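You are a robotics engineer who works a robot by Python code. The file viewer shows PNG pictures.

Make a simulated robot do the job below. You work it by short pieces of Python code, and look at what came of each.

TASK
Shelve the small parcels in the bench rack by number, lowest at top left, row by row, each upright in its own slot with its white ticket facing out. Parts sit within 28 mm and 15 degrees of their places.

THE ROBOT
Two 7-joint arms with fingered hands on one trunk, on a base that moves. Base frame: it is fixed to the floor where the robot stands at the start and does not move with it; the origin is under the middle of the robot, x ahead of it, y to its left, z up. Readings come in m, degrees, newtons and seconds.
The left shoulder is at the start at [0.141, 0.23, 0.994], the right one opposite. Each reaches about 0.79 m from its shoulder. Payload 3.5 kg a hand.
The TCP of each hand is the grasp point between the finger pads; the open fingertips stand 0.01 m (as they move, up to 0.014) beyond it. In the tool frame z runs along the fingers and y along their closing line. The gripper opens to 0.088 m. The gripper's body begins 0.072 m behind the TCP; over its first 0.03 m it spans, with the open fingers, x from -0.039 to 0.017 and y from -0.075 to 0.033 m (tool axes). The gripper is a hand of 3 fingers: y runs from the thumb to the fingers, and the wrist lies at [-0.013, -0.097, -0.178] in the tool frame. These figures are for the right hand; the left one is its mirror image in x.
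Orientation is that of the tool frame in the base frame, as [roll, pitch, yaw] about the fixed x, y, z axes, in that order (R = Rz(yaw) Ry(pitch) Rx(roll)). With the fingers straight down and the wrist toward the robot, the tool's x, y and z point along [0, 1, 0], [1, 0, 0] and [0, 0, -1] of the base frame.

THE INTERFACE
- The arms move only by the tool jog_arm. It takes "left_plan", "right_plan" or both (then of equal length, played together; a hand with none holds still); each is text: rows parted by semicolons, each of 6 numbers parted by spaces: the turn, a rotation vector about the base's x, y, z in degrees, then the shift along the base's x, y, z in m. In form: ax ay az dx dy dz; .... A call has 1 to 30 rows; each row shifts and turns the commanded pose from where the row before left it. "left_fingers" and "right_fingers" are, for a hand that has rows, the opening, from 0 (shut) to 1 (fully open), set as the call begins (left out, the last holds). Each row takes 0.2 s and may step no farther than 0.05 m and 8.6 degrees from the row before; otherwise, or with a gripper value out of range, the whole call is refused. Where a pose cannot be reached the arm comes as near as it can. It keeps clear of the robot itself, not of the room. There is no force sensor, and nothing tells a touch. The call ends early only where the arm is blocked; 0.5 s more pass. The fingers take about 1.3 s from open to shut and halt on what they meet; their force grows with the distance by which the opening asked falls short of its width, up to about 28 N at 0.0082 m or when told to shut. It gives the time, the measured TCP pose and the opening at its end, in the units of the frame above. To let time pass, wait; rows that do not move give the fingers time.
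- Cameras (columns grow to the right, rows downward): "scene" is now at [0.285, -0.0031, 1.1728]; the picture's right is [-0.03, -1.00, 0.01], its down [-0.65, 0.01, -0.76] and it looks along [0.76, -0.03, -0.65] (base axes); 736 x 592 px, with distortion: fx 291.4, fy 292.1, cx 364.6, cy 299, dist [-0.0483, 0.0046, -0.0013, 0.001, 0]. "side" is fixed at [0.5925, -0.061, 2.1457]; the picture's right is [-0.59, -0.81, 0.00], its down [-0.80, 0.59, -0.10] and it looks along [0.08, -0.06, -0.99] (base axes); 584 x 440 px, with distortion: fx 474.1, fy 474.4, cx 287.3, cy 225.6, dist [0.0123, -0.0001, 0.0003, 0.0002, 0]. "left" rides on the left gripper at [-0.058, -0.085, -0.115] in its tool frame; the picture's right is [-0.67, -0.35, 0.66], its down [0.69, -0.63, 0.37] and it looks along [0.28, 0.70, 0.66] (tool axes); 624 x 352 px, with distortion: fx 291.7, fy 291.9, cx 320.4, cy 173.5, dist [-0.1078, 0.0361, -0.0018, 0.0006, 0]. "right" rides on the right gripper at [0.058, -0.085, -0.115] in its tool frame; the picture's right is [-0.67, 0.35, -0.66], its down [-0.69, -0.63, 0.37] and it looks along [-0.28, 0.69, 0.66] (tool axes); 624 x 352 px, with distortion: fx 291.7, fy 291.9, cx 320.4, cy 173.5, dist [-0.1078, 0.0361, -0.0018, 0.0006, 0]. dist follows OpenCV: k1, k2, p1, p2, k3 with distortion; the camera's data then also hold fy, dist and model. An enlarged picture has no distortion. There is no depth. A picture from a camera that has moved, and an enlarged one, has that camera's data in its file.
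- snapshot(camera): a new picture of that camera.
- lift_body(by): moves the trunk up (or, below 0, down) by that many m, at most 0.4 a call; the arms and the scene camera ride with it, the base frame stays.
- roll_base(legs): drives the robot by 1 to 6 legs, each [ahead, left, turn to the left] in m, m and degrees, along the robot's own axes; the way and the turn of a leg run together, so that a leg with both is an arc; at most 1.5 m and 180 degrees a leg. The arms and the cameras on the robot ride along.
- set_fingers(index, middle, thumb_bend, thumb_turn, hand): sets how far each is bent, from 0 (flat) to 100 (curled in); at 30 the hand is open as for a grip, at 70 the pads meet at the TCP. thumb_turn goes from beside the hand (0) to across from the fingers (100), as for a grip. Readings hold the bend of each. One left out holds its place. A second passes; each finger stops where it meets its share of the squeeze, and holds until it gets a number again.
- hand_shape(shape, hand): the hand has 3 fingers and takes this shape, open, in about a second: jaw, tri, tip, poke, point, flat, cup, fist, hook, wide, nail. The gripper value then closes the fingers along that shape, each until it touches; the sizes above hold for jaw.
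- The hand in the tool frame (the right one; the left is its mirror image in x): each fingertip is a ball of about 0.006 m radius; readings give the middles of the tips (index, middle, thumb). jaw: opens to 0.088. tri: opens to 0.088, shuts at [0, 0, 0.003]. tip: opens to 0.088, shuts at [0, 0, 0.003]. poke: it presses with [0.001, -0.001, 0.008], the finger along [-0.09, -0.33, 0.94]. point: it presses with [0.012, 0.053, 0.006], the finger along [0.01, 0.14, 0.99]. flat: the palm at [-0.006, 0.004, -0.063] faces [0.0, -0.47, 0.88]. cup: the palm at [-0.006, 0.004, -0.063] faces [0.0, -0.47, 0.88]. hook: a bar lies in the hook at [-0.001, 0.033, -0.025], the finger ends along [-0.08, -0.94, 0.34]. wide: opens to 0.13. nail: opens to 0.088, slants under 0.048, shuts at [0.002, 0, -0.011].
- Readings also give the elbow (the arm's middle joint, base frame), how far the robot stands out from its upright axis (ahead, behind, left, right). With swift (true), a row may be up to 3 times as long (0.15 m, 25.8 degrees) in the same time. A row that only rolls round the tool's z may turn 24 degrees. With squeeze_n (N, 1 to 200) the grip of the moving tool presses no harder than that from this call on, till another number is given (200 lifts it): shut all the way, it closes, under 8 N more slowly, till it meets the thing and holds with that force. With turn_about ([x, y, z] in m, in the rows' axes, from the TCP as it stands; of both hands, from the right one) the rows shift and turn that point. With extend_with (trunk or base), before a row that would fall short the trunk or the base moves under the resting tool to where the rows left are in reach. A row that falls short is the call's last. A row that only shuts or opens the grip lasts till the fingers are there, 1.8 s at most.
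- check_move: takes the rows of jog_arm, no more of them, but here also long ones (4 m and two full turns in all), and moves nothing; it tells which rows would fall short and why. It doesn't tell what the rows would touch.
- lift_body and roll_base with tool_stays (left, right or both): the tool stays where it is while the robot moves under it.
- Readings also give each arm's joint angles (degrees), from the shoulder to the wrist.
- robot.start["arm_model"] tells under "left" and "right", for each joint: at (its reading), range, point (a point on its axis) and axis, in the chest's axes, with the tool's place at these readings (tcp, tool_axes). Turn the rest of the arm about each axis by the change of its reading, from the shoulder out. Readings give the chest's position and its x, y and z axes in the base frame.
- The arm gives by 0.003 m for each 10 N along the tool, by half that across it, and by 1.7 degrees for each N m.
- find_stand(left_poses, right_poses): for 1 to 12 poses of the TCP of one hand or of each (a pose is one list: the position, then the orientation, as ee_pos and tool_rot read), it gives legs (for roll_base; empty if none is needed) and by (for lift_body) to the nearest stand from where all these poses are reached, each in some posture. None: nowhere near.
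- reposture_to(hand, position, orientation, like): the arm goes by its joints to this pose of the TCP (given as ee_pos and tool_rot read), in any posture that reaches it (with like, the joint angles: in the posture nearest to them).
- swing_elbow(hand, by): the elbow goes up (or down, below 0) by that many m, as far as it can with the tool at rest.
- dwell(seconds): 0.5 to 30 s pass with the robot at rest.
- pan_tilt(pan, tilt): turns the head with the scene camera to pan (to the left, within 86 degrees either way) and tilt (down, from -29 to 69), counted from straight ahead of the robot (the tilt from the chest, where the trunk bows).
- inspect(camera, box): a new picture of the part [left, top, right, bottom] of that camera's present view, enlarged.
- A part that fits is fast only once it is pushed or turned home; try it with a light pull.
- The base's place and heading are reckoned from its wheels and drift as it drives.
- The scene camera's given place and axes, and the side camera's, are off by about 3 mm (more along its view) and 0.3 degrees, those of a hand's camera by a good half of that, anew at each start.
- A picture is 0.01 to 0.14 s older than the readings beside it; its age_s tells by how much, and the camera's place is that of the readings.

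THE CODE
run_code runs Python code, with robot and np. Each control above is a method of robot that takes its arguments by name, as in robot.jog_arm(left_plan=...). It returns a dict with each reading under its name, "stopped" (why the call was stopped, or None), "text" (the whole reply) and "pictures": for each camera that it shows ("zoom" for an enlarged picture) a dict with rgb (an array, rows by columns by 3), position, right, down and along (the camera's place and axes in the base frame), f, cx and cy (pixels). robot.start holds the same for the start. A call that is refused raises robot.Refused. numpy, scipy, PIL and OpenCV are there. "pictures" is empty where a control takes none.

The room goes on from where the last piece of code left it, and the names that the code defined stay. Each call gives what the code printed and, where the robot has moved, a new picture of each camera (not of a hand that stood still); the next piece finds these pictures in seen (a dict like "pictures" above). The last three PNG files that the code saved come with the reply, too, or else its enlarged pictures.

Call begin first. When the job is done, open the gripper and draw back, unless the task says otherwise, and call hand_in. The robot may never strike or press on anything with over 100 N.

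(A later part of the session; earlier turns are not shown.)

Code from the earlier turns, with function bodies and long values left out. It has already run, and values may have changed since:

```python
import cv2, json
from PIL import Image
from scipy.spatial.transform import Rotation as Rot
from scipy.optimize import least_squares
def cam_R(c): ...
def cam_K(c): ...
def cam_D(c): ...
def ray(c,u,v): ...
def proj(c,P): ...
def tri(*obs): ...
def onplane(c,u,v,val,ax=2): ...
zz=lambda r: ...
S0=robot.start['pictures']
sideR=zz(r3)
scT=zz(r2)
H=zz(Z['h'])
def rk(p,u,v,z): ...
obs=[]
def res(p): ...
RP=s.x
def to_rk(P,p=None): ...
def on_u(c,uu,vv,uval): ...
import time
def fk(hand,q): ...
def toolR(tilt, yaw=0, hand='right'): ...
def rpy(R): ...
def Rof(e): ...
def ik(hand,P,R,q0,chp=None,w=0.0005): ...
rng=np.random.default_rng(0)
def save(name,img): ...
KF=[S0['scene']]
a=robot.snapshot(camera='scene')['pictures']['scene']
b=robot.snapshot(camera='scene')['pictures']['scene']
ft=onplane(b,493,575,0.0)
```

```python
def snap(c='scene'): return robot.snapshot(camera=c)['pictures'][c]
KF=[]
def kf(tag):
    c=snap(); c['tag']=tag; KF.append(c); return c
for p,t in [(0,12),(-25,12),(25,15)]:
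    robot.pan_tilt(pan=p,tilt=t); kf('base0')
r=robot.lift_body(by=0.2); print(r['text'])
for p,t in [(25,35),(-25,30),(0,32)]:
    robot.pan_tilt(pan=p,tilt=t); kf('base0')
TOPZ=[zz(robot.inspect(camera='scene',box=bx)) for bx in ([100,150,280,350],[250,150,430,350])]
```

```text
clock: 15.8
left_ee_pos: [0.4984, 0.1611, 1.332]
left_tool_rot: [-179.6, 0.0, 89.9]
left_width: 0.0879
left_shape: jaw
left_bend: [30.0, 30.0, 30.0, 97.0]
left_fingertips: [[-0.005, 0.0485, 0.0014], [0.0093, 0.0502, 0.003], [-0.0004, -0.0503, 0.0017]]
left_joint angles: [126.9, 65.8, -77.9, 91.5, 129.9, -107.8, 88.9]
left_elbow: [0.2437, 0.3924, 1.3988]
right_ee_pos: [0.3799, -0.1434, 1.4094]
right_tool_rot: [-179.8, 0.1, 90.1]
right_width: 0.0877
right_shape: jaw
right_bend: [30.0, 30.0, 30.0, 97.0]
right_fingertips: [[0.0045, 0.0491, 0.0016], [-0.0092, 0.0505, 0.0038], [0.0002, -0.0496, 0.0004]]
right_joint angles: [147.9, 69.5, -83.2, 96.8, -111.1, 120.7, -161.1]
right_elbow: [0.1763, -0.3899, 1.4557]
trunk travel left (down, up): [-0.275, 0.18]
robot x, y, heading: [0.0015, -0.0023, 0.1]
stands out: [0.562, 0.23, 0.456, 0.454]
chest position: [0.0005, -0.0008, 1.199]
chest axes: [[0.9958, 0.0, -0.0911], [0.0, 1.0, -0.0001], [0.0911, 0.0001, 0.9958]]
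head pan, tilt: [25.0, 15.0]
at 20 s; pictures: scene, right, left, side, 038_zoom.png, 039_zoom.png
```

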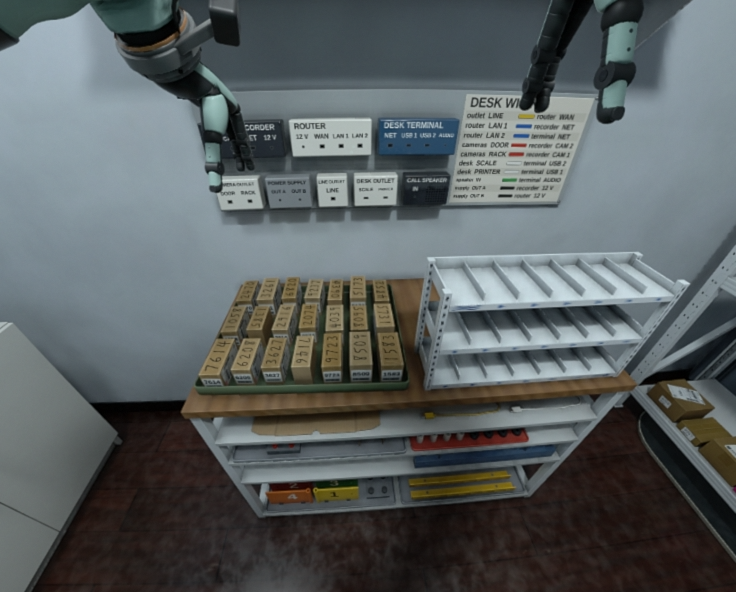

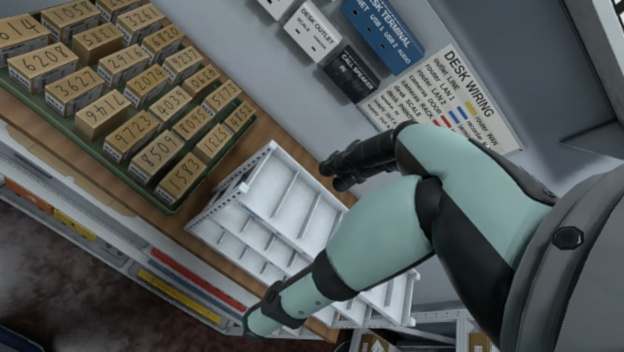

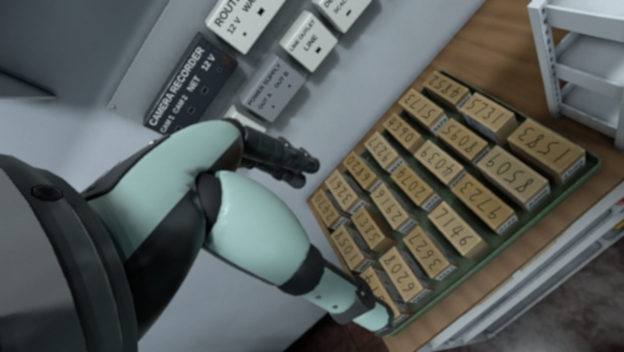

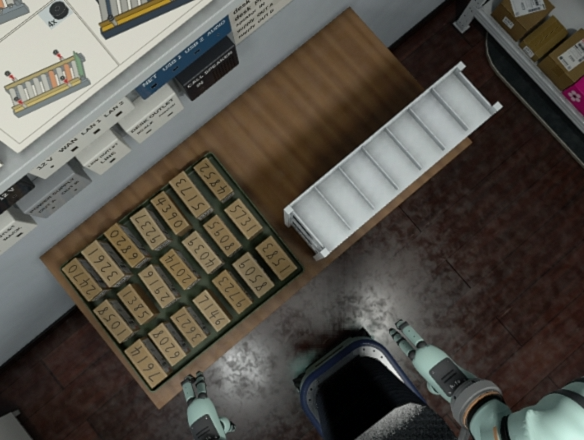

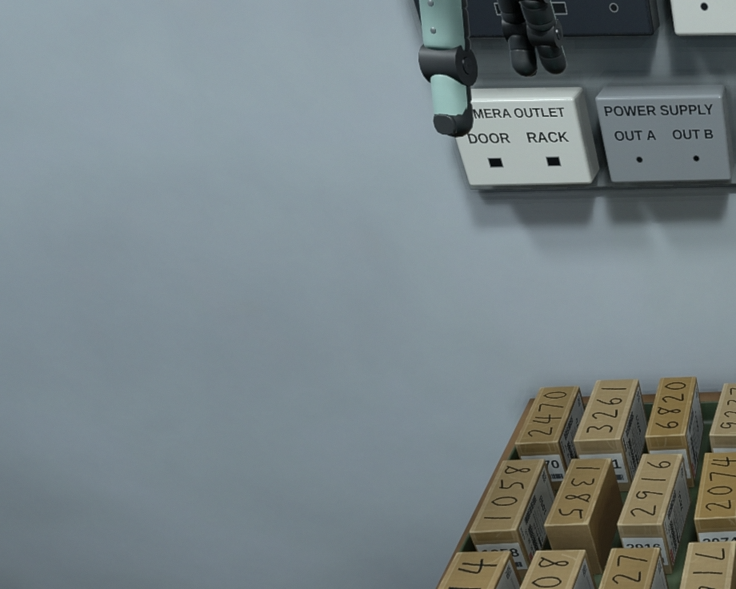

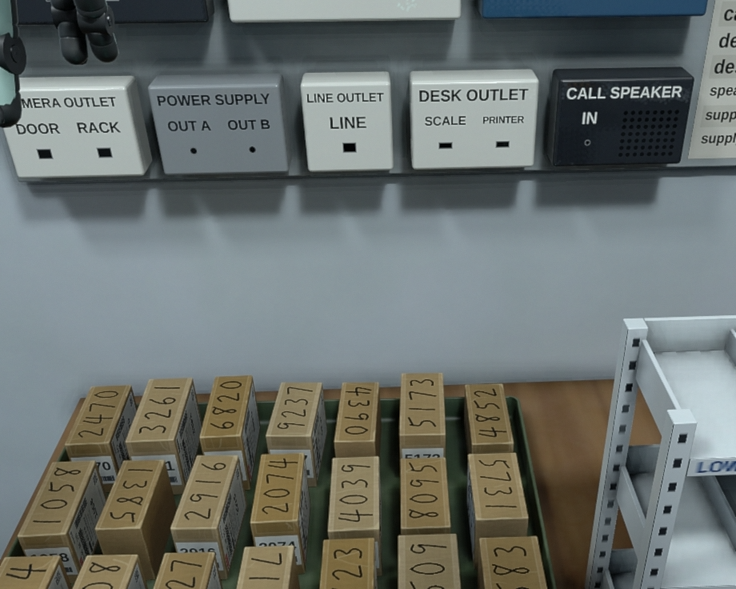

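```python
SCZ=[zz(robot.inspect(camera='scene',box=bx)) for bx in ([185,265,335,395],[275,265,425,395])]
RKZ=[zz(robot.inspect(camera='scene',box=bx)) for bx in ([405,245,585,400],[530,245,700,400])]
SDZ=[zz(robot.inspect(camera='side',box=bx)) for bx in ([55,215,205,330],[120,145,270,260],[95,280,245,395],[160,205,310,320])]
def ortho(c,z,x0,x1,y0,y1,res=0.001):
    xs=np.arange(x1,x0,-res); ys=np.arange(y1,y0,-res)
    X,Y=np.meshgrid(xs,ys,indexing='ij'); uv=proj(c,np.stack([X.ravel(),Y.ravel(),np.full(X.size,z)],1)).astype(np.float32)
    return cv2.remap(c['rgb'],uv[:,0].reshape(X.shape),uv[:,1].reshape(X.shape),cv2.INTER_LINEAR)
def mosaic(cs,*a,**k):
    out=None
    for c in cs:
        o=ortho(c,*a,**k)
        if out is None: out=o
        else:
            m=cv2.dilate((out.sum(2)==0).astype(np.uint8),np.ones((5,5)))>0; m&=o.sum(2)>0; out[m]=o[m]
    return out
save('o1.png',mosaic(SDZ,0.875,0.53,1.02,-0.13,0.44,res=0.0007))
save('o2.png',mosaic(SCZ,0.875,0.53,1.02,-0.13,0.44,res=0.0007))
```

```text
at 20 s; pictures: o1.png, o2.png
```

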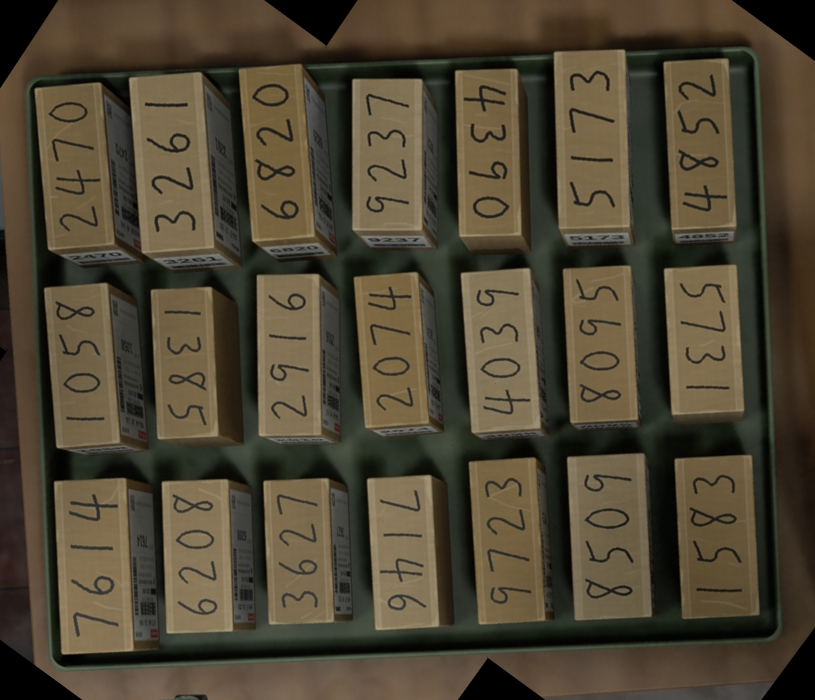

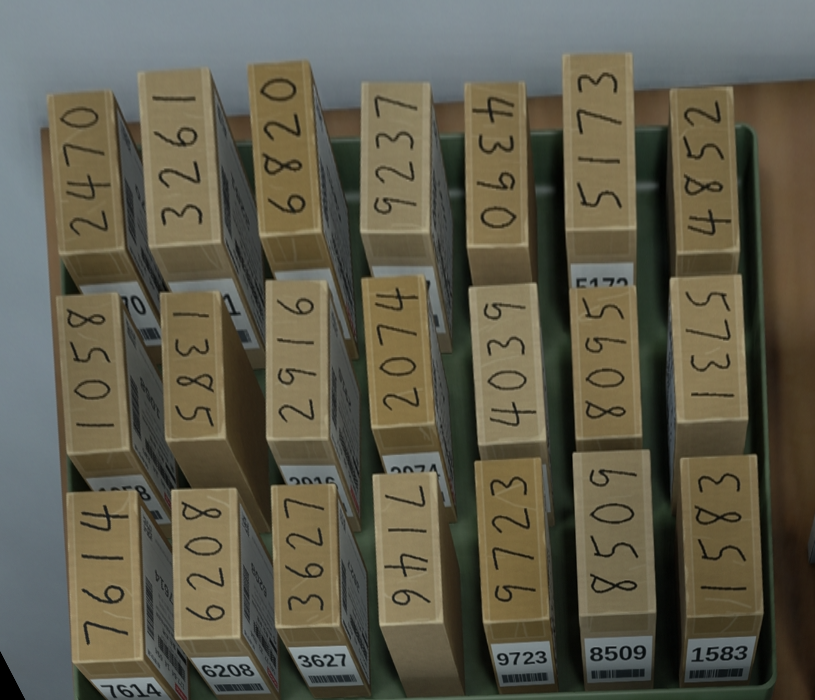

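```python
ST=r
def upd(r):
    global ST
    if 'right_ee_pos' in r: ST=r
    if r.get('stopped'): print('STOPPED:',r['stopped'])
    return r
def pose(hand='right'): return np.array(ST[hand+'_ee_pos']),Rof(ST[hand+'_tool_rot'])
def rows_between(P0,R0,P1,R1,step=0.04,astep=7.5):
    rv=Rot.from_matrix(R1@R0.T).as_rotvec(degrees=True); d=np.array(P1)-P0
    n=int(max(1,np.ceil(np.linalg.norm(d)/step-1e-6),np.ceil(np.linalg.norm(rv)/astep)))
    return [np.r_[rv/n,d/n]]*n
def txt(rows): return '; '.join(' '.join('%.5f'%v for v in r_) for r_ in rows)
upd(robot.roll_base(legs=[[-0.2,0,0]]))
P,R=pose('left'); print(P)
upd(robot.jog_arm(left_plan=txt(rows_between(P,R,[0.12,0.33,1.25],R))))
print(ST['text'])
upd(robot.reposture_to(hand='right',position=[0.42,-0.2,1.2],orientation=rpy(toolR(20)),like=[40,25,-5,107,113,110,-100]))
print(ST['text'])
```

```text
[0.298  0.162  1.3305]
clock: 24.4
left_ee_pos: [0.1143, 0.3302, 1.2543]
left_tool_rot: [-179.7, 0.1, 90.1]
left_width: 0.0879
left_shape: jaw
left_bend: [30.0, 30.0, 30.0, 97.0]
left_fingertips: [[-0.005, 0.0485, 0.0014], [0.0093, 0.0502, 0.003], [-0.0004, -0.0503, 0.0017]]
left_joint angles: [122.5, 117.5, -72.8, 132.7, 139.7, -104.7, 77.6]
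left_elbow: [-0.1685, 0.5233, 1.3051]
right_ee_pos: [0.1759, -0.1417, 1.4104]
right_tool_rot: [-179.9, 0.2, 90.2]
right_width: 0.0877
right_shape: jaw
right_bend: [30.0, 30.0, 30.0, 97.0]
right_fingertips: [[0.0045, 0.0491, 0.0016], [-0.0092, 0.0505, 0.0038], [0.0002, -0.0496, 0.0004]]
right_joint angles: [147.8, 69.5, -83.2, 96.7, -111.1, 120.6, -161.1]
right_elbow: [-0.0249, -0.3889, 1.4543]
left joints allow a turn about the tool's z of: [50.0, -50.0]
trunk travel left (down, up): [-0.274, 0.181]
robot x, y, heading: [-0.2025, 0.0011, 0.3]
stands out: [0.443, 0.23, 0.596, 0.453]
chest position: [-0.2053, 0.0011, 1.1979]
chest axes: [[0.996, 0.0027, -0.0894], [-0.0027, 1.0, -0.0007], [0.0894, 0.0009, 0.996]]
head pan, tilt: [-0.1, 31.9]
clock: 29.8
left_ee_pos: [0.1138, 0.3304, 1.2544]
left_tool_rot: [-179.7, 0.1, 90.1]
left_width: 0.0879
left_shape: jaw
left_bend: [30.0, 30.0, 30.0, 97.0]
left_fingertips: [[-0.005, 0.0485, 0.0014], [0.0093, 0.0502, 0.003], [-0.0004, -0.0503, 0.0017]]
left_joint angles: [125.8, 117.6, -76.0, 133.0, 139.4, -105.2, 78.0]
left_elbow: [-0.1685, 0.5233, 1.3051]
right_ee_pos: [0.4195, -0.2009, 1.2006]
right_tool_rot: [179.8, -70.0, 0.1]
right_width: 0.0879
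right_shape: jaw
right_bend: [30.0, 30.0, 30.0, 97.0]
right_fingertips: [[0.0045, 0.0491, 0.0016], [-0.0092, 0.0505, 0.0038], [0.0002, -0.0496, 0.0004]]
right_joint angles: [99.4, 52.1, -83.0, 102.3, 161.2, 133.5, -49.0]
right_elbow: [0.124, -0.3594, 1.2816]
trunk travel left (down, up): [-0.274, 0.181]
robot x, y, heading: [-0.2025, 0.0011, 0.3]
stands out: [0.636, 0.23, 0.596, 0.427]
chest position: [-0.2047, 0.0013, 1.1997]
chest axes: [[0.996, 0.0026, -0.0888], [-0.0027, 1.0, -0.0008], [0.0888, 0.001, 0.996]]
head pan, tilt: [-0.1, 31.9]
at 30 s; pictures: scene, right, left, side
```

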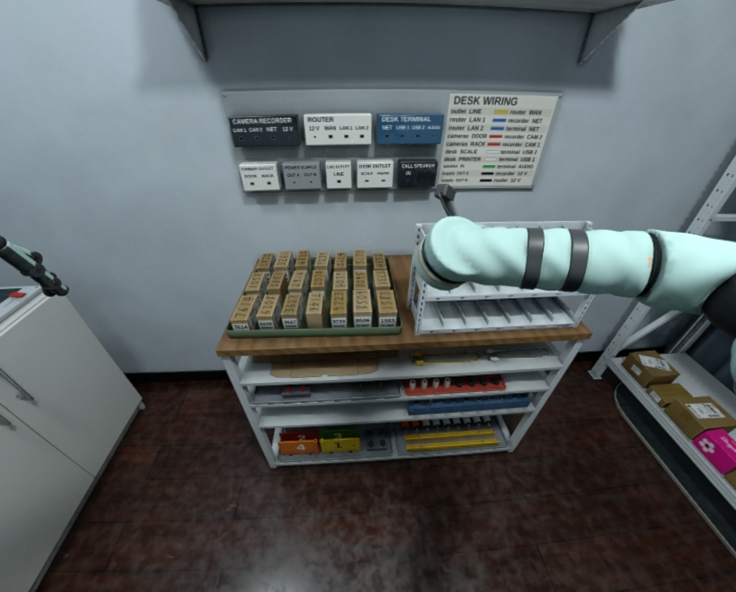

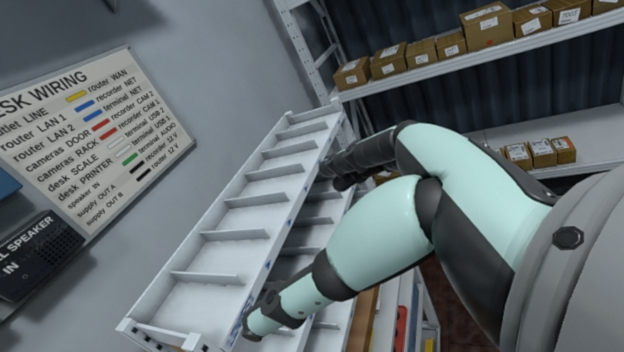

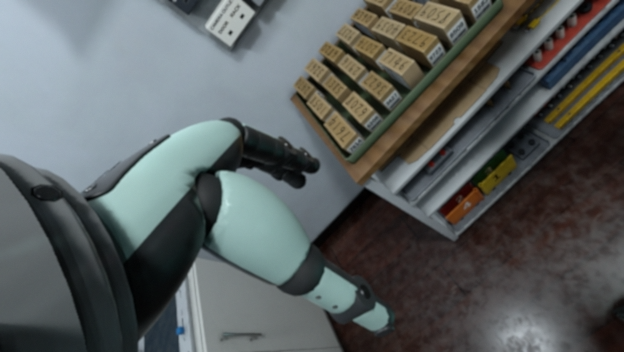

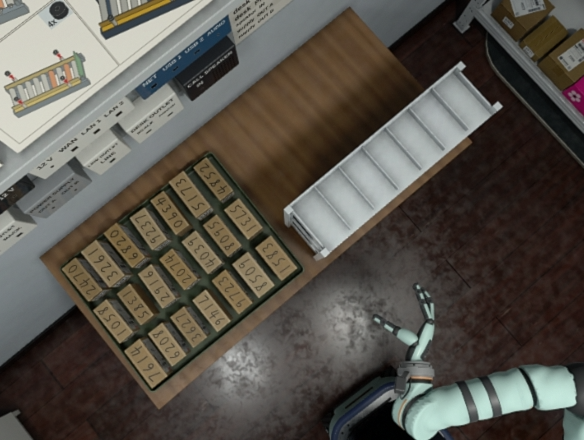

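```python
upd(robot.swing_elbow(hand='left',by=-0.25))
print(ST['left_elbow'],ST['stands out'])
P,R=pose(); upd(robot.jog_arm(right_plan=txt(rows_between(P,R,[0.45,-0.15,1.0],toolR(20))),right_fingers=0.68))
print(ST['right_elbow'],ST['right_joint angles'])
upd(robot.swing_elbow(hand='right',by=-0.15))
print(ST['text'])
c=snap('side'); uv=proj(c,pose()[0]-[0.05,-0.02,0])[0]
hz=zz(robot.inspect(camera='side',box=[int(uv[0]-60),int(uv[1]-50),int(uv[0]+60),int(uv[1]+50)]))
P,R=pose()
o=ortho(hz,P[2]+0.01,P[0]-0.15,P[0]+0.03,P[1]-0.09,P[1]+0.13,res=0.0003)
for k in range(0,o.shape[1],int(round(0.01/0.0003))): o[:8,k]=255
save('h.png',o)
```

```text
[-0.1527, 0.5236, 1.2914] [0.636, 0.23, 0.597, 0.427]
[0.1381, -0.2957, 1.121] [74.0, 29.8, -78.2, 80.0, 141.0, 124.6, -39.5]
clock: 34.2
left_ee_pos: [0.114, 0.3287, 1.2555]
left_tool_rot: [-179.7, 0.1, 90.1]
left_width: 0.0879
left_shape: jaw
left_bend: [30.0, 30.0, 30.0, 97.0]
left_fingertips: [[-0.005, 0.0485, 0.0014], [0.0093, 0.0502, 0.003], [-0.0004, -0.0503, 0.0017]]
left_joint angles: [164.0, 117.7, -112.8, 132.6, 138.5, -112.3, 82.8]
left_elbow: [-0.1514, 0.5277, 1.2887]
right_ee_pos: [0.4505, -0.1485, 0.9987]
right_tool_rot: [179.8, -69.5, 0.3]
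right_width: 0.0576
right_shape: jaw
right_bend: [43.0, 43.0, 45.0, 99.0]
right_fingertips: [[0.0052, 0.0349, 0.0029], [-0.009, 0.0361, 0.0033], [-0.0001, -0.0364, 0.0015]]
right_joint angles: [43.3, 0.7, -19.7, 78.8, 98.5, 96.9, -67.4]
right_elbow: [0.0433, -0.2021, 0.9711]
trunk travel left (down, up): [-0.274, 0.181]
robot x, y, heading: [-0.2025, 0.0011, 0.2]
stands out: [0.667, 0.23, 0.598, 0.302]
chest position: [-0.2048, 0.0025, 1.1971]
chest axes: [[0.9959, 0.0024, -0.09], [-0.0026, 1.0, -0.002], [0.09, 0.0022, 0.9959]]
head pan, tilt: [-0.1, 31.9]
at 34 s; pictures: scene, right, side, h.png
```

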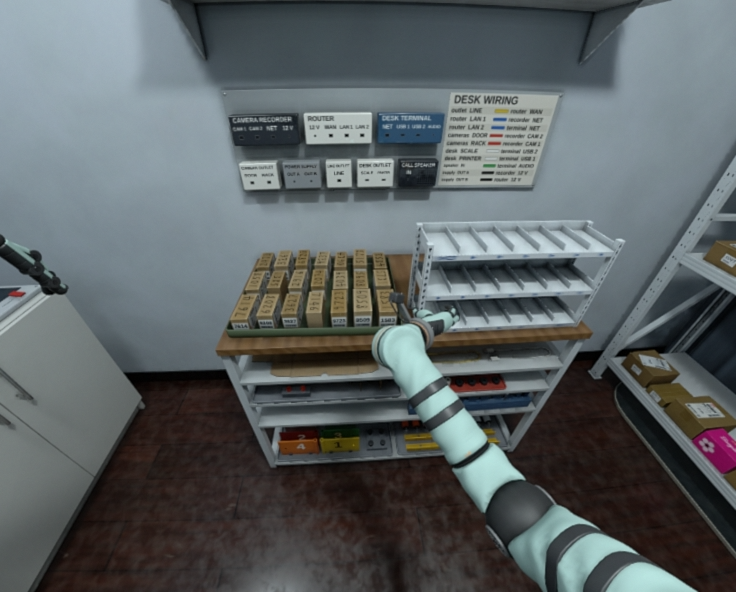

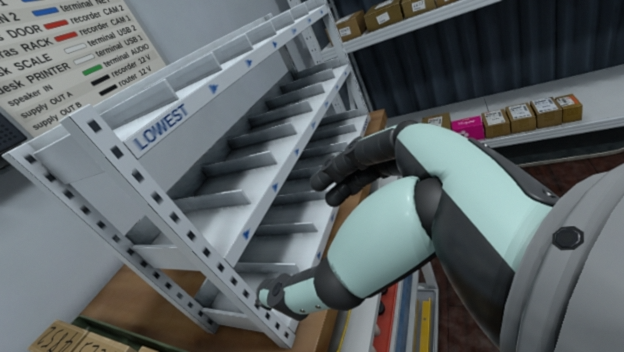

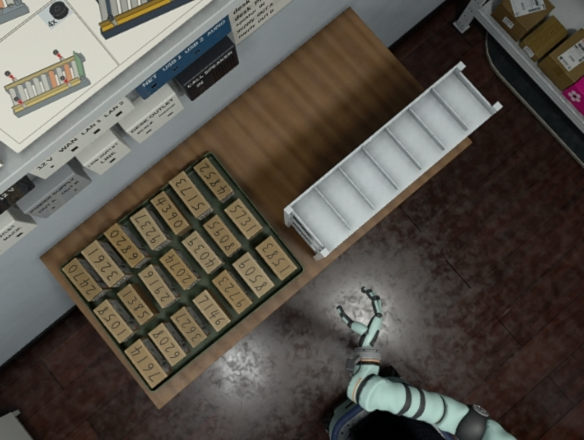

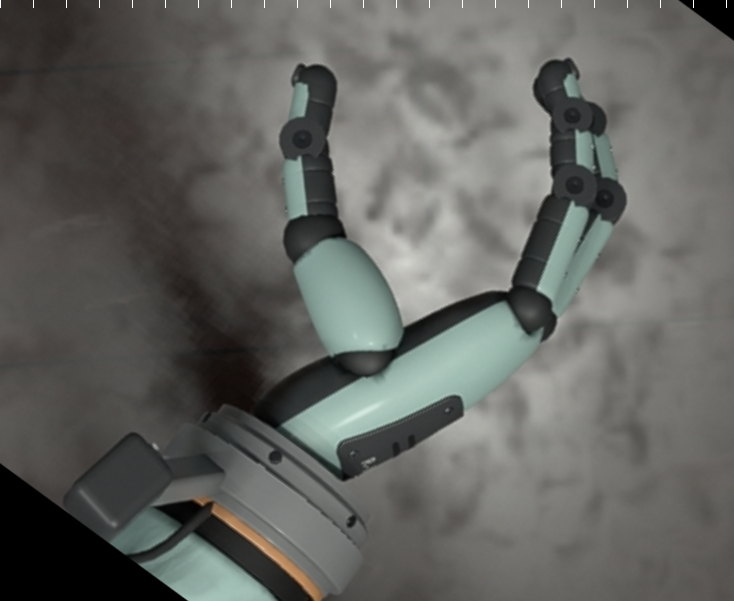

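```python
def base(): return np.array(ST['robot x, y, heading'])
def Rz(deg): return Rot.from_euler('z',deg,degrees=True).as_matrix()
def drive(x,y,h=0.0):
    b=base(); d=Rz(-b[2])[:2,:2]@(np.array([x,y])-b[:2])
    return upd(robot.roll_base(legs=[[float(d[0]),float(d[1]),float(h-b[2])]]))
c=kf('b1'); c['base']=base()
P,R=pose(); upd(robot.jog_arm(right_plan=txt(rows_between(P,R,[0.42,-0.3,1.08],toolR(20)))))
upd(robot.lift_body(by=-0.1)); upd(robot.pan_tilt(pan=0,tilt=20))
print(ST['chest position'],ST['chest axes'],ST['right_ee_pos'],ST['right_elbow'],ST['stands out'])
for i,(x,y) in enumerate([(-0.15,-0.2),(-0.15,-0.42),(-0.15,0.0),(-0.15,0.22),(-0.15,0.45)]):
    drive(x,y); c=kf('b%d'%(i+2)); c['base']=base(); print(base())
```

```text
[-0.1689, 0.0008, 1.093] [[0.9777, 0.0025, -0.2098], [-0.0027, 1.0, -0.0007], [0.2098, 0.0013, 0.9777]] [0.4195, -0.3023, 0.9813] [0.0457, -0.2971, 0.8435] [0.636, 0.23, 0.571, 0.363]
[-0.1498 -0.2023  0.1   ]
[-0.1547 -0.4229 -0.2   ]
[-0.1491  0.0005 -0.1   ]
[-0.1469  0.2267 -0.5   ]
[-0.1538  0.4541  0.5   ]
at 50 s; pictures: scene, right, left, side
```

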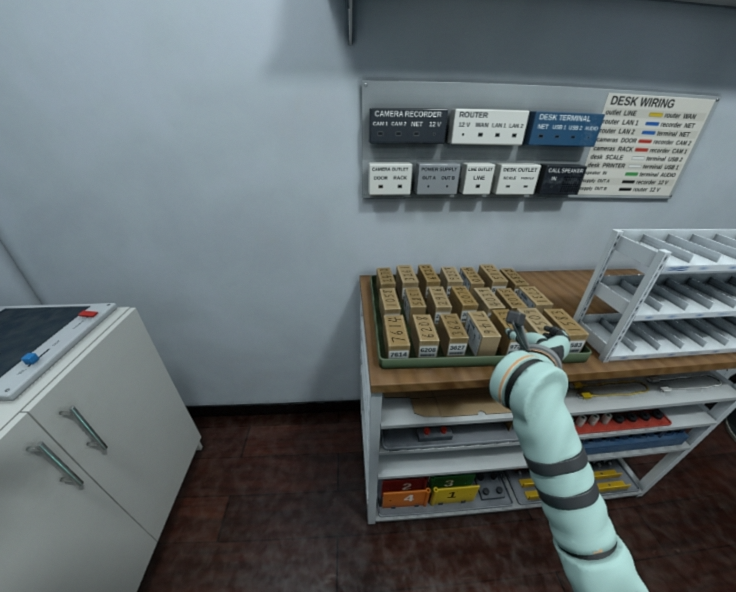

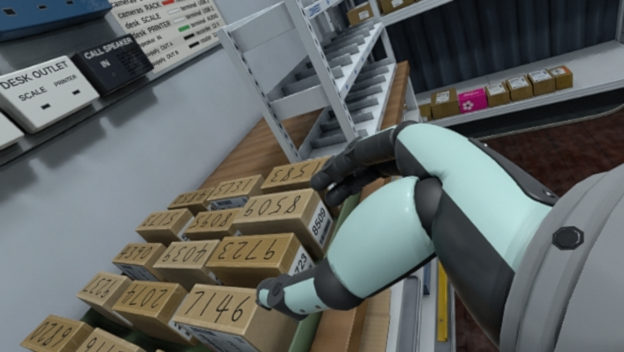

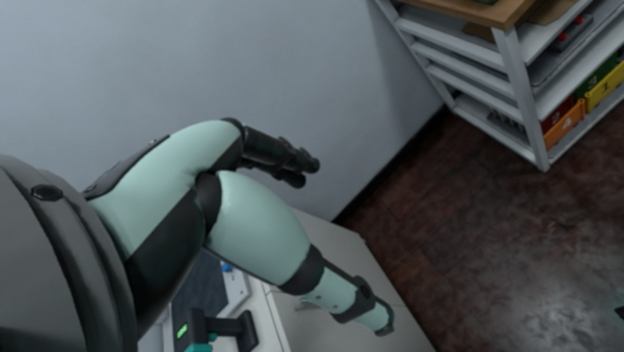

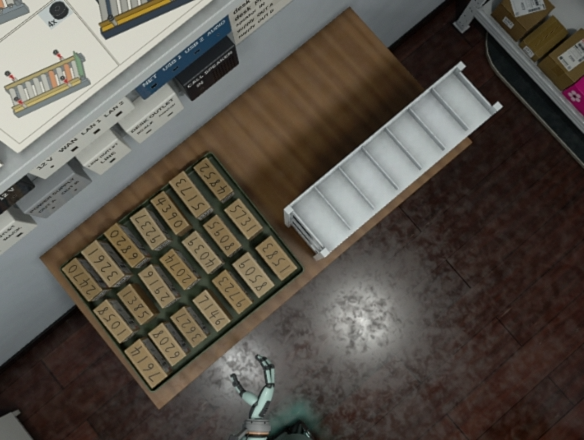

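```python
from scipy.sparse import lil_matrix
try: sift=cv2.SIFT_create(nfeatures=0,contrastThreshold=0.02,enable_precise_upscale=True)
except Exception as e: print(e); sift=cv2.SIFT_create(contrastThreshold=0.02)
def feats(c):
    if 'kp' not in c:
        g=cv2.cvtColor(c['rgb'],cv2.COLOR_RGB2GRAY); k,d=sift.detectAndCompute(g,None)
        kp=np.array([p.pt for p in k]); d=np.sqrt(d/d.sum(1,keepdims=True)).astype(np.float32)
        c['kp']=kp;c['ds']=d
        n=cv2.undistortPointsIter(kp[:,None].astype(float),cam_K(c),cam_D(c),None,None,(3,50,1e-9))[:,0]
        c['n']=n
    return c
def dirs(c):
    d=np.c_[c['n'],np.ones(len(c['n']))]@cam_R(c); return d/np.linalg.norm(d,axis=1,keepdims=True)
bf=cv2.BFMatcher()
t0=time.time()
for c in KF: feats(c)
print([len(c['kp']) for c in KF])
par={}
def find(a):
    while par.setdefault(a,a)!=a: par[a]=par[par[a]]; a=par[a]
    return a
for i in range(len(KF)):
    for j in range(i+1,len(KF)):
        A,B=KF[i],KF[j]; m=[x for x,y in bf.knnMatch(A['ds'],B['ds'],k=2) if x.distance<0.75*y.distance]
        ia=np.array([x.queryIdx for x in m]);ib=np.array([x.trainIdx for x in m])
        da=dirs(A)[ia];db=dirs(B)[ib];t=B['position']-A['position']
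        if np.linalg.norm(t)<0.12: ok=np.linalg.norm(da-db,axis=1)<np.linalg.norm(t)/0.3+0.01
        else:
            nrm=np.cross(t,da);nrm/=np.linalg.norm(nrm,axis=1,keepdims=True); ok=np.abs((nrm*db).sum(1))<0.025
        if ok.sum()<15: continue
        ia=ia[ok];ib=ib[ok]
        E,inl=cv2.findEssentialMat(A['n'][ia],B['n'][ib],np.eye(3),cv2.RANSAC,0.999,1.0/291)
        for a_,b_ in zip(ia[inl.ravel()>0],ib[inl.ravel()>0]): par[find((i,a_))]=find((j,b_))
tr={}
for k in list(par): tr.setdefault(find(k),[]).append(k)
TR=[];PT=[]
for t in tr.values():
    if len(t)<3 or len({i for i,_ in t})<len(t): continue
    pos=np.array([KF[i]['position'] for i,_ in t])
    if np.ptp(pos,axis=0).max()<0.15: continue
    P,e=tri(*[(KF[i],*KF[i]['kp'][k]) for i,k in t])
    if e<0.025 and 0.5<P[0]<1.2 and P[2]>0.1 and abs(P[1])<1.0: TR.append(t);PT.append(P)
PT=np.array(PT);print(len(TR),sum(map(len,TR)),time.time()-t0)
tags=sorted({c['tag'] for c in KF}-{'base0'})
def corr(c,mount,off,noise=np.zeros(6)):
    R=cam_R(c).T; p=c['position']+R@mount[3:]+noise[3:]; R=Rot.from_rotvec(noise[:3]).as_matrix()@R@Rot.from_rotvec(mount[:3]).as_matrix()
    Q=Rot.from_rotvec([0,0,off[2]]).as_matrix(); return Q@p+[off[0],off[1],0],Q@R
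oi=np.array([i for t in TR for i,k in t]);op=np.array([n for n,t in enumerate(TR) for _ in t]);on=np.array([KF[i]['n'][k] for t in TR for i,k in t])
nK=len(KF);n0=6+3*len(tags);n1=n0+6*nK
def unpack(x):
    ps=[];Rs=[]
    for i,c in enumerate(KF):
        off=x[6+3*tags.index(c['tag']):][:3] if c['tag'] in tags else np.zeros(3)
        p,R=corr(c,x[:6],off,x[n0+6*i:n0+6*i+6]);ps.append(p);Rs.append(R)
    return np.array(ps),np.array(Rs)
def ba_res(x):
    ps,Rs=unpack(x);X=x[n1:].reshape(-1,3)
    Q=np.einsum('nij,ni->nj',Rs[oi],X[op]-ps[oi]); e=(Q[:,:2]/Q[:,2:]-on)*291/0.3
    return np.r_[e.ravel(),x[:3]/0.005,x[3:6]/0.003,(x[n0:n1].reshape(-1,6)/np.r_[[0.001]*3,[0.0006]*3]).ravel()]
def ba(x0):
    S=lil_matrix((2*len(oi)+6+6*nK,len(x0)),dtype=int)
    for r_,(i,p) in enumerate(zip(oi,op)):
        cols=list(range(6))+list(range(n0+6*i,n0+6*i+6))+list(range(n1+3*p,n1+3*p+3))
        if KF[i]['tag'] in tags: k=6+3*tags.index(KF[i]['tag']);cols+=[k,k+1,k+2]
        S[2*r_,cols]=1;S[2*r_+1,cols]=1
    b_=2*len(oi)
    for k in range(6):S[b_+k,k]=1
    for k in range(6*nK):S[b_+6+k,n0+k]=1
    return least_squares(ba_res,x0,jac_sparsity=S,x_scale='jac',loss='soft_l1',f_scale=1.5,max_nfev=40)
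s=ba(np.r_[np.zeros(n1),PT.ravel()]);x=s.x
e=np.linalg.norm(s.fun[:2*len(oi)].reshape(-1,2),axis=1)*0.3
print(time.time()-t0,'median px',np.median(e),np.percentile(e,90));print('mount',np.degrees(x[:3]),x[3:6]);print(x[6:n0].reshape(-1,3)*[1,1,57.3]);print(x[n0:n1].reshape(-1,6)*[57.3,57.3,57.3,1e3,1e3,1e3])
```

```text
[2434, 2761, 1961, 2051, 2687, 2107, 1973, 2150, 2295, 1960, 1764, 1696]
1191 6257 12.249517679214478
17.23143982887268 median px 0.22321874327552121 0.7851785230727623
mount [ 0.1486 -0.1191 -0.0546] [0.0014 0.0006 0.002 ]
[[ 0.0024 -0.0004 -0.0688]
 [ 0.0018 -0.0003 -0.0581]
 [ 0.0003  0.0034 -0.1814]
 [ 0.0012 -0.0003 -0.366 ]
 [ 0.0008 -0.0025 -0.3121]
 [ 0.0014 -0.0034 -0.3077]]
[[ 0.0202 -0.0085  0.0159  0.0564 -0.3367 -0.1746]
 [ 0.0077  0.019   0.0274  0.058  -0.2869 -0.3034]
 [ 0.0088 -0.0269 -0.0149  0.096  -0.0689  0.0362]
 [ 0.0122 -0.022  -0.0038 -0.0124  0.2294 -0.1005]
 [-0.034   0.0119 -0.02    0.0105  0.703   0.1149]
 [ 0.0025 -0.0205  0.0117 -0.1489 -0.1696 -0.209 ]
 [ 0.0107 -0.01   -0.0005  0.0012 -0.0051 -0.1486]
 [ 0.039   0.0527 -0.0004  0.0013  0.0023  0.363 ]
 [-0.0233  0.0155 -0.0005 -0.001   0.002   0.3035]
 [-0.0059 -0.0234 -0.002   0.0008 -0.0019 -0.3548]
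 [-0.0058  0.0258 -0.0015  0.0008 -0.0041  0.4012]
 [ 0.006  -0.0039 -0.0011  0.     -0.0064  0.0856]]
at 50 s; pictures: none, as the robot has not moved
```

```python
MOUNT=x[:6].copy(); XW=x[n1:].reshape(-1,3)
good=np.array([e[op==n].max()<1.0 for n in range(len(TR))])
ontray=(XW[:,1]>-0.12)&(XW[:,1]<0.44)&(XW[:,2]>0.8)&(XW[:,2]<0.92)&(XW[:,0]<1.02)
MD=[];MI=[]
for n,t in enumerate(TR):
    if good[n] and not ontray[n]:
        for i,k in t: MD.append(KF[i]['ds'][k]);MI.append(n)
MD=np.array(MD);MI=np.array(MI);print(len(set(MI)))
OFF=x[6:n0].reshape(-1,3)[-1].copy()
def withpose(c,p,R):
    d={k:v for k,v in c.items()}; d['position']=p;d['right'],d['down'],d['along']=R[:,0],R[:,1],R[:,2]; return d
def fix(c,off=None,noise=np.zeros(6)): return withpose(c,*corr(c,MOUNT,OFF if off is None else off,noise))
def localize(c=None,verbose=True):
    global OFF
    c=feats(snap() if c is None else c)
    uv=proj(fix(c),XW[MI]); D=1-c['ds']@MD.T
    far=np.linalg.norm(c['kp'][:,None]-uv[None],axis=2)>25; D[far]=9
    j=D.argmin(1); ok=D[np.arange(len(j)),j]<0.07
    X=XW[MI[j[ok]]];n=c['n'][ok]
    def f(p,X=X,n=n):
        pp,R=corr(c,MOUNT,p[:3],np.r_[p[3:5],0,0,0,p[5]]);Q=(X-pp)@R
        return np.r_[((Q[:,:2]/Q[:,2:]-n)*291).ravel(),p[3:]/[0.003,0.003,0.002]]
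    p=np.r_[OFF,0,0,0]
    for fs in (3,1,0.4): p=least_squares(f,p,loss='cauchy',f_scale=fs,x_scale=0.01).x
    er=np.linalg.norm(f(p)[:-3].reshape(-1,2),axis=1); ni=(er<0.8).sum()
    if verbose: print('loc: inl %d/%d off %.1f %.1f mm %.2f deg'%(ni,len(er),p[0]*1e3,p[1]*1e3,np.degrees(p[2])),(p[3:]*[57.3,57.3,1e3]).round(2))
    assert ni>40
    OFF=p[:3].copy(); return c
c=localize()
uv=proj(c,[[1.0,0.44,0.9],[0.55,0.44,0.8],[1.0,-0.1,0.9],[0.55,-0.1,0.8]]);print(uv)
LZ=[fix(zz(robot.inspect(camera='scene',box=bx))) for bx in ([365,255,505,367],[460,255,600,367])]
z3=np.zeros(3)
views=[[fix(c,z3) for c in SCZ],[fix(scT,z3)],LZ]
C1={2470:[(35,87),(100,82),(110,245),(48,250)],3261:[(129,76),(202,72),(213,250),(143,255)],6820:[(239,68),(302,65),(315,238),(253,243)],9237:[(352,79),(422,79),(422,229),(353,229)],4390:[(455,70),(517,69),(522,233),(459,234)],5173:[(554,51),(625,50),(629,226),(558,227)],4852:[(663,61),(728,59),(736,226),(671,229)],
1058:[(44,286),(106,283),(120,443),(57,447)],1385:[(150,289),(211,287),(218,436),(157,438)],2916:[(257,275),(320,274),(321,433),(258,433)],2074:[(354,275),(416,272),(428,424),(364,428)],4039:[(460,271),(529,268),(539,429),(471,433)],8095:[(563,268),(631,266),(637,420),(569,422)],5731:[(664,268),(736,265),(743,411),(671,414)],
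7614:[(54,481),(127,479),(135,652),(61,654)],6208:[(162,480),(229,479),(233,630),(166,632)],3627:[(263,480),(329,479),(334,622),(269,624)],7146:[(367,477),(432,475),(439,627),(374,629)],9723:[(469,460),(536,458),(544,621),(478,624)],8509:[(567,456),(644,453),(651,616),(574,619)],1583:[(674,458),(751,455),(759,614),(682,618)]}
sd0=S0['side']
CU={k:proj(sd0,[[1.02-v*0.0007,0.44-u*0.0007,0.875] for u,v in q]) for k,q in C1.items()}
def gray(im): return cv2.cvtColor(im,cv2.COLOR_RGB2GRAY).astype(np.float32)
corrs=[]
for k in C1:
    cen=onplane(sd0,*CU[k].mean(0),0.875); res=0.0005
    T=gray(mosaic(SDZ,0.875,cen[0]-0.048,cen[0]+0.048,cen[1]-0.018,cen[1]+0.018,res=res)); T=cv2.GaussianBlur(T,(0,0),1.2)
    ob=[];sc=[]
    for vs in views:
        I=gray(mosaic(vs,0.875,cen[0]-0.048-0.04,cen[0]+0.048+0.04,cen[1]-0.018-0.02,cen[1]+0.018+0.02,res=res))
        M=cv2.matchTemplate(I,T,cv2.TM_CCOEFF_NORMED);_,mx,_,l=cv2.minMaxLoc(M);sc.append(round(mx,2))
        Pm=[cen[0]+0.04-l[1]*res,cen[1]+0.02-l[0]*res,0.875]
        if mx>0.55: ob.append((vs[0],*proj(vs[0],Pm)[0]))
    P,er=tri(*ob);corrs.append((k,P,CU[k].mean(0),ob));print(k,sc,P,round(er,4),(onplane(sd0,*CU[k].mean(0),P[2])-P)[:2]*1e3)
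```

```text
687
loc: inl 290/360 off 1.4 -3.6 mm -0.30 deg [-0.   -0.01 -0.06]
[[370.6622 254.6732]
 [372.2101 368.8316]
 [521.897  255.8224]
 [590.4269 368.0451]]
2470 [0.97, 0.89, 0.95] [0.9062 0.3843 0.8726] 0.0004 [-2.1196  5.3253]
3261 [0.98, 0.9, 0.97] [0.9057 0.3132 0.8797] 0.0003 [-1.4458  5.1853]
6820 [0.97, 0.92, 0.97] [0.9125 0.2399 0.8796] 0.0005 [-1.4549  4.8992]
9237 [0.97, 0.91, 0.96] [0.9128 0.1641 0.8756] 0.0004 [-0.9962  4.7307]
4390 [0.96, 0.9, 0.95] [0.9159 0.0943 0.8704] 0.0004 [-1.1225  4.4593]
5173 [0.96, 0.91, 0.96] [0.9227 0.0218 0.8767] 0.0006 [-0.394   3.9951]
4852 [0.92, 0.84, 0.89] [ 0.923  -0.0534  0.8624] 0.0006 [-0.7347  3.9047]
1058 [0.95, 0.91, 0.92] [0.7671 0.3794 0.8701] 0.0003 [-2.0792  5.0517]
1385 [0.95, 0.95, 0.96] [0.7681 0.3068 0.8741] 0.0003 [-1.938   4.6609]
2916 [0.96, 0.94, 0.95] [0.7736 0.2337 0.8732] 0.0003 [-1.2277  4.4417]
2074 [0.96, 0.94, 0.94] [0.7766 0.1623 0.8756] 0.0004 [-1.8107  4.1962]
4039 [0.92, 0.87, 0.89] [0.7766 0.0873 0.868 ] 0.0006 [-1.0488  3.7269]
8095 [0.93, 0.84, 0.87] [0.7813 0.017  0.865 ] 0.0005 [-0.9424  3.649 ]
5731 [0.94, 0.92, 0.95] [ 0.7828 -0.0556  0.8721] 0.0004 [-0.3025  3.1645]
7614 [0.93, 0.7, 0.87] [0.626  0.3725 0.8662] 0.0003 [-2.6239  4.5524]
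6208 [0.94, 0.87, 0.91] [0.6337 0.2992 0.8691] 0.0004 [-2.4176  4.2728]
3627 [0.95, 0.93, 0.94] [0.6362 0.2278 0.8721] 0.0004 [-2.255   3.7949]
7146 [0.95, 0.97, 0.96] [0.6348 0.1538 0.8794] 0.0002 [-1.5852  3.3867]
9723 [0.95, 0.96, 0.33] [0.6384 0.0809 0.881 ] 0.0001 [2.5235 3.6913]
8509 [0.95, 0.92, 0.64] [0.6452 0.0104 0.8805] 0.0005 [-0.9115  2.9401]
1583 [0.96, 0.93, 0.89] [ 0.6456 -0.0644  0.8778] 0.0005 [-1.346   2.8237]
at 50 s; pictures: 075_zoom.png, 076_zoom.png
```

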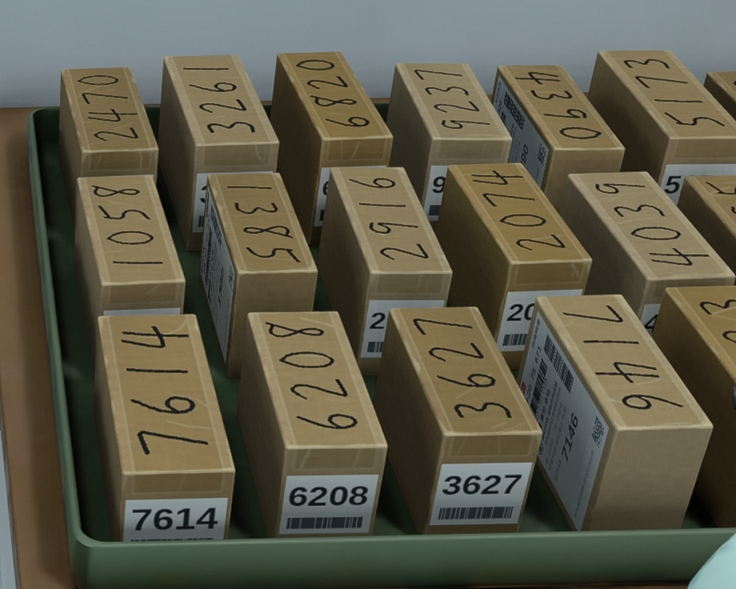

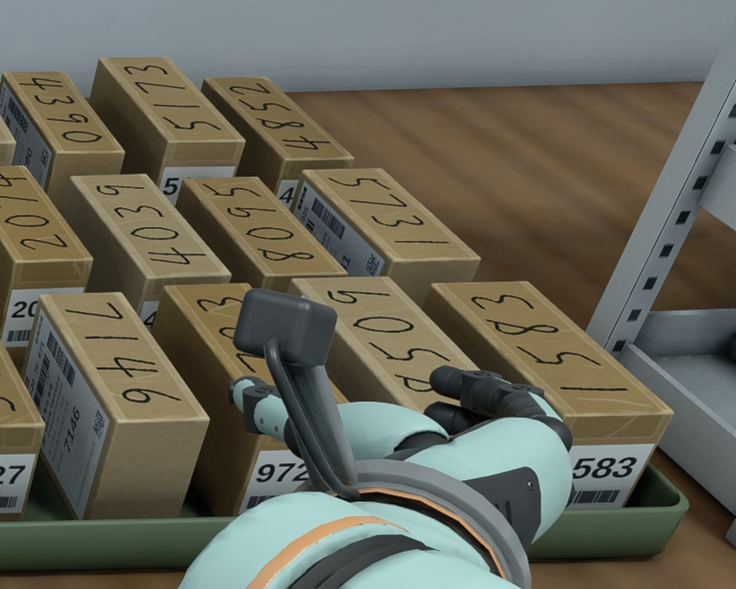

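```python
def fixside(c,m=None): return withpose(c,*corr(c,SM if m is None else m,np.zeros(3)))
def f(m):
    c=fixside(sd0,m); return np.r_[np.concatenate([(proj(c,P)[0]-uv)/0.2 for k,P,uv,ob in corrs if k!=9723]),m[:3]/0.005,m[3:]/[0.003,0.003,0.006]]
s=least_squares(f,np.zeros(6),x_scale=0.003);SM=s.x;print(np.degrees(SM[:3]),SM[3:],np.abs(s.fun[:-6]).max()*0.2)
sd=fixside(sd0);PAR={}
for k,P,uv,ob in corrs:
    P,_=tri((sd,*uv),*ob); q=np.array([onplane(sd,*u,P[2]) for u in CU[k]])
    ax=(q[0]+q[1]-q[2]-q[3])/2; wd=(q[0]+q[3]-q[1]-q[2])/2
    PAR[k]=dict(c=q.mean(0)[:2],top=P[2],L=np.linalg.norm(ax),W=np.linalg.norm(wd),yaw=np.degrees(np.arctan2(ax[1],ax[0])))
    p=PAR[k];print(k,p['c'],'top %.4f L %.4f W %.4f yaw %.1f'%(p['top'],p['L'],p['W'],p['yaw']))
ORDER=sorted(PAR);print(ORDER)
obs0=obs
cmap={id(H):fix(H,z3),id(sideR):fixside(sideR)}
obs=[(cmap[id(o[0])],)+o[1:] for o in obs0]
def rres(p):
    o=[]
    for c,q,i,row,bk,top in obs:
        P=rk(p,bk*p[4],i*p[3],p[5+row]+top*p[8]); o+=list(proj(c,P)[0]-q)
    return np.array(o)
s=least_squares(rres,RP);RP=s.x;print(RP,np.degrees(RP[2]),s.fun.std())
def draw_rack(c,name):
    im=c['rgb'].copy()
    for row in range(3):
        for i in range(8):
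            pts=[rk(RP,0,i*RP[3],RP[5+row]),rk(RP,0,i*RP[3],RP[5+row]+RP[8]),rk(RP,RP[4],i*RP[3],RP[5+row]+RP[8])]
            cv2.polylines(im,[(proj(c,pts)*16).astype(np.int32)],False,(255,0,0),1,cv2.LINE_AA,4)
        cv2.polylines(im,[(proj(c,[rk(RP,-0.012,v,RP[5+row]) for v in np.linspace(0,7*RP[3],10)])*16).astype(np.int32)],False,(0,200,0),1,cv2.LINE_AA,4)
    save(name,im)
draw_rack(fix(RKZ[0],z3),'k1.png');draw_rack(fix(RKZ[1],z3),'k2.png')
def W(P): return Rot.from_rotvec([0,0,OFF[2]]).apply(P)+[OFF[0],OFF[1],0]
def O(P): return Rot.from_rotvec([0,0,-OFF[2]]).apply(np.array(P)-[OFF[0],OFF[1],0])
def tipsW():
    P,R=pose(); return W(P+np.array(ST['right_fingertips'])@R.T)
def zoomat(cam,Pw,half):
    c=snap(cam); c=fixside(c) if cam=='side' else (fix(c) if cam=='scene' else withpose(c,*corr(c,np.zeros(6),OFF)))
    u,v=proj(c,Pw)[0]; h,w=c['rgb'].shape[:2]; hh=half*h/w
    u=np.clip(u,half,w-half);v=np.clip(v,hh,h-hh)
    z=zz(robot.inspect(camera=cam,box=[int(u-half),int(v-hh),int(u+half),int(v+hh)]))
    return fixside(z) if cam=='side' else (fix(z) if cam=='scene' else withpose(z,*corr(z,np.zeros(6),OFF)))
def draw_tips(c,im=None):
    im=c['rgb'].copy() if im is None else im
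    for t in tipsW():
        u=proj(c,t)[0]; rr=c['f']*0.006/np.linalg.norm(t-c['position']); cv2.circle(im,tuple((u*16).astype(int)),int(rr*16),(255,0,0),1,cv2.LINE_AA,4)
    return im
upd(robot.dwell(seconds=0.5))
a_=draw_tips(zoomat('side',W(pose()[0]),40));b_=draw_tips(zoomat('scene',W(pose()[0]),50))
save('t.png',np.hstack([a_[:440],b_[70:510]]))
```

```text
[0.1209 0.0819 0.2047] [0.0002 0.0006 0.0039] 0.16316131362302144
2470 [0.9059 0.3841] top 0.8727 L 0.1142 W 0.0445 yaw 3.8
3261 [0.9059 0.3132] top 0.8797 L 0.1244 W 0.0498 yaw 3.8
6820 [0.9124 0.2399] top 0.8797 L 0.1213 W 0.0435 yaw 4.2
9237 [0.9129 0.1642] top 0.8756 L 0.1046 W 0.0485 yaw -0.0
4390 [0.9157 0.0944] top 0.8706 L 0.1149 W 0.0438 yaw 1.4
5173 [0.923  0.0217] top 0.8766 L 0.1227 W 0.0495 yaw 1.1
4852 [ 0.9227 -0.0535] top 0.8626 L 0.1182 W 0.0458 yaw 2.5
1058 [0.7674 0.3795] top 0.8701 L 0.1128 W 0.0438 yaw 4.6
1385 [0.7682 0.3068] top 0.8741 L 0.1041 W 0.0426 yaw 2.5
2916 [0.7742 0.2338] top 0.8731 L 0.1107 W 0.0440 yaw 0.2
2074 [0.7763 0.1624] top 0.8758 L 0.1066 W 0.0440 yaw 3.9
4039 [0.7768 0.0871] top 0.8680 L 0.1136 W 0.0481 yaw 3.5
8095 [0.7814 0.017 ] top 0.8650 L 0.1084 W 0.0478 yaw 2.0
5731 [ 0.7833 -0.0559] top 0.8719 L 0.1023 W 0.0504 yaw 2.5
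7614 [0.6262 0.3725] top 0.8662 L 0.1216 W 0.0516 yaw 2.3
6208 [0.6338 0.2992] top 0.8692 L 0.1062 W 0.0469 yaw 1.3
3627 [0.6362 0.2276] top 0.8722 L 0.1004 W 0.0458 yaw 2.0
7146 [0.6352 0.1536] top 0.8793 L 0.1058 W 0.0452 yaw 2.4
9723 [0.6428 0.0816] top 0.8773 L 0.1140 W 0.0463 yaw 2.8
8509 [0.6457 0.0103] top 0.8803 L 0.1134 W 0.0535 yaw 2.3
1583 [ 0.6454 -0.0645] top 0.8780 L 0.1112 W 0.0537 yaw 2.7
[1058, 1385, 1583, 2074, 2470, 2916, 3261, 3627, 4039, 4390, 4852, 5173, 5731, 6208, 6820, 7146, 7614, 8095, 8509, 9237, 9723]
[ 0.5851 -0.1665  0.064   0.0708  0.1232  0.8221  0.9464  1.0715  0.0166] 3.6688086868476457 0.8792340486877112
at 51 s; pictures: scene, side, k1.png, k2.png, t.png
```

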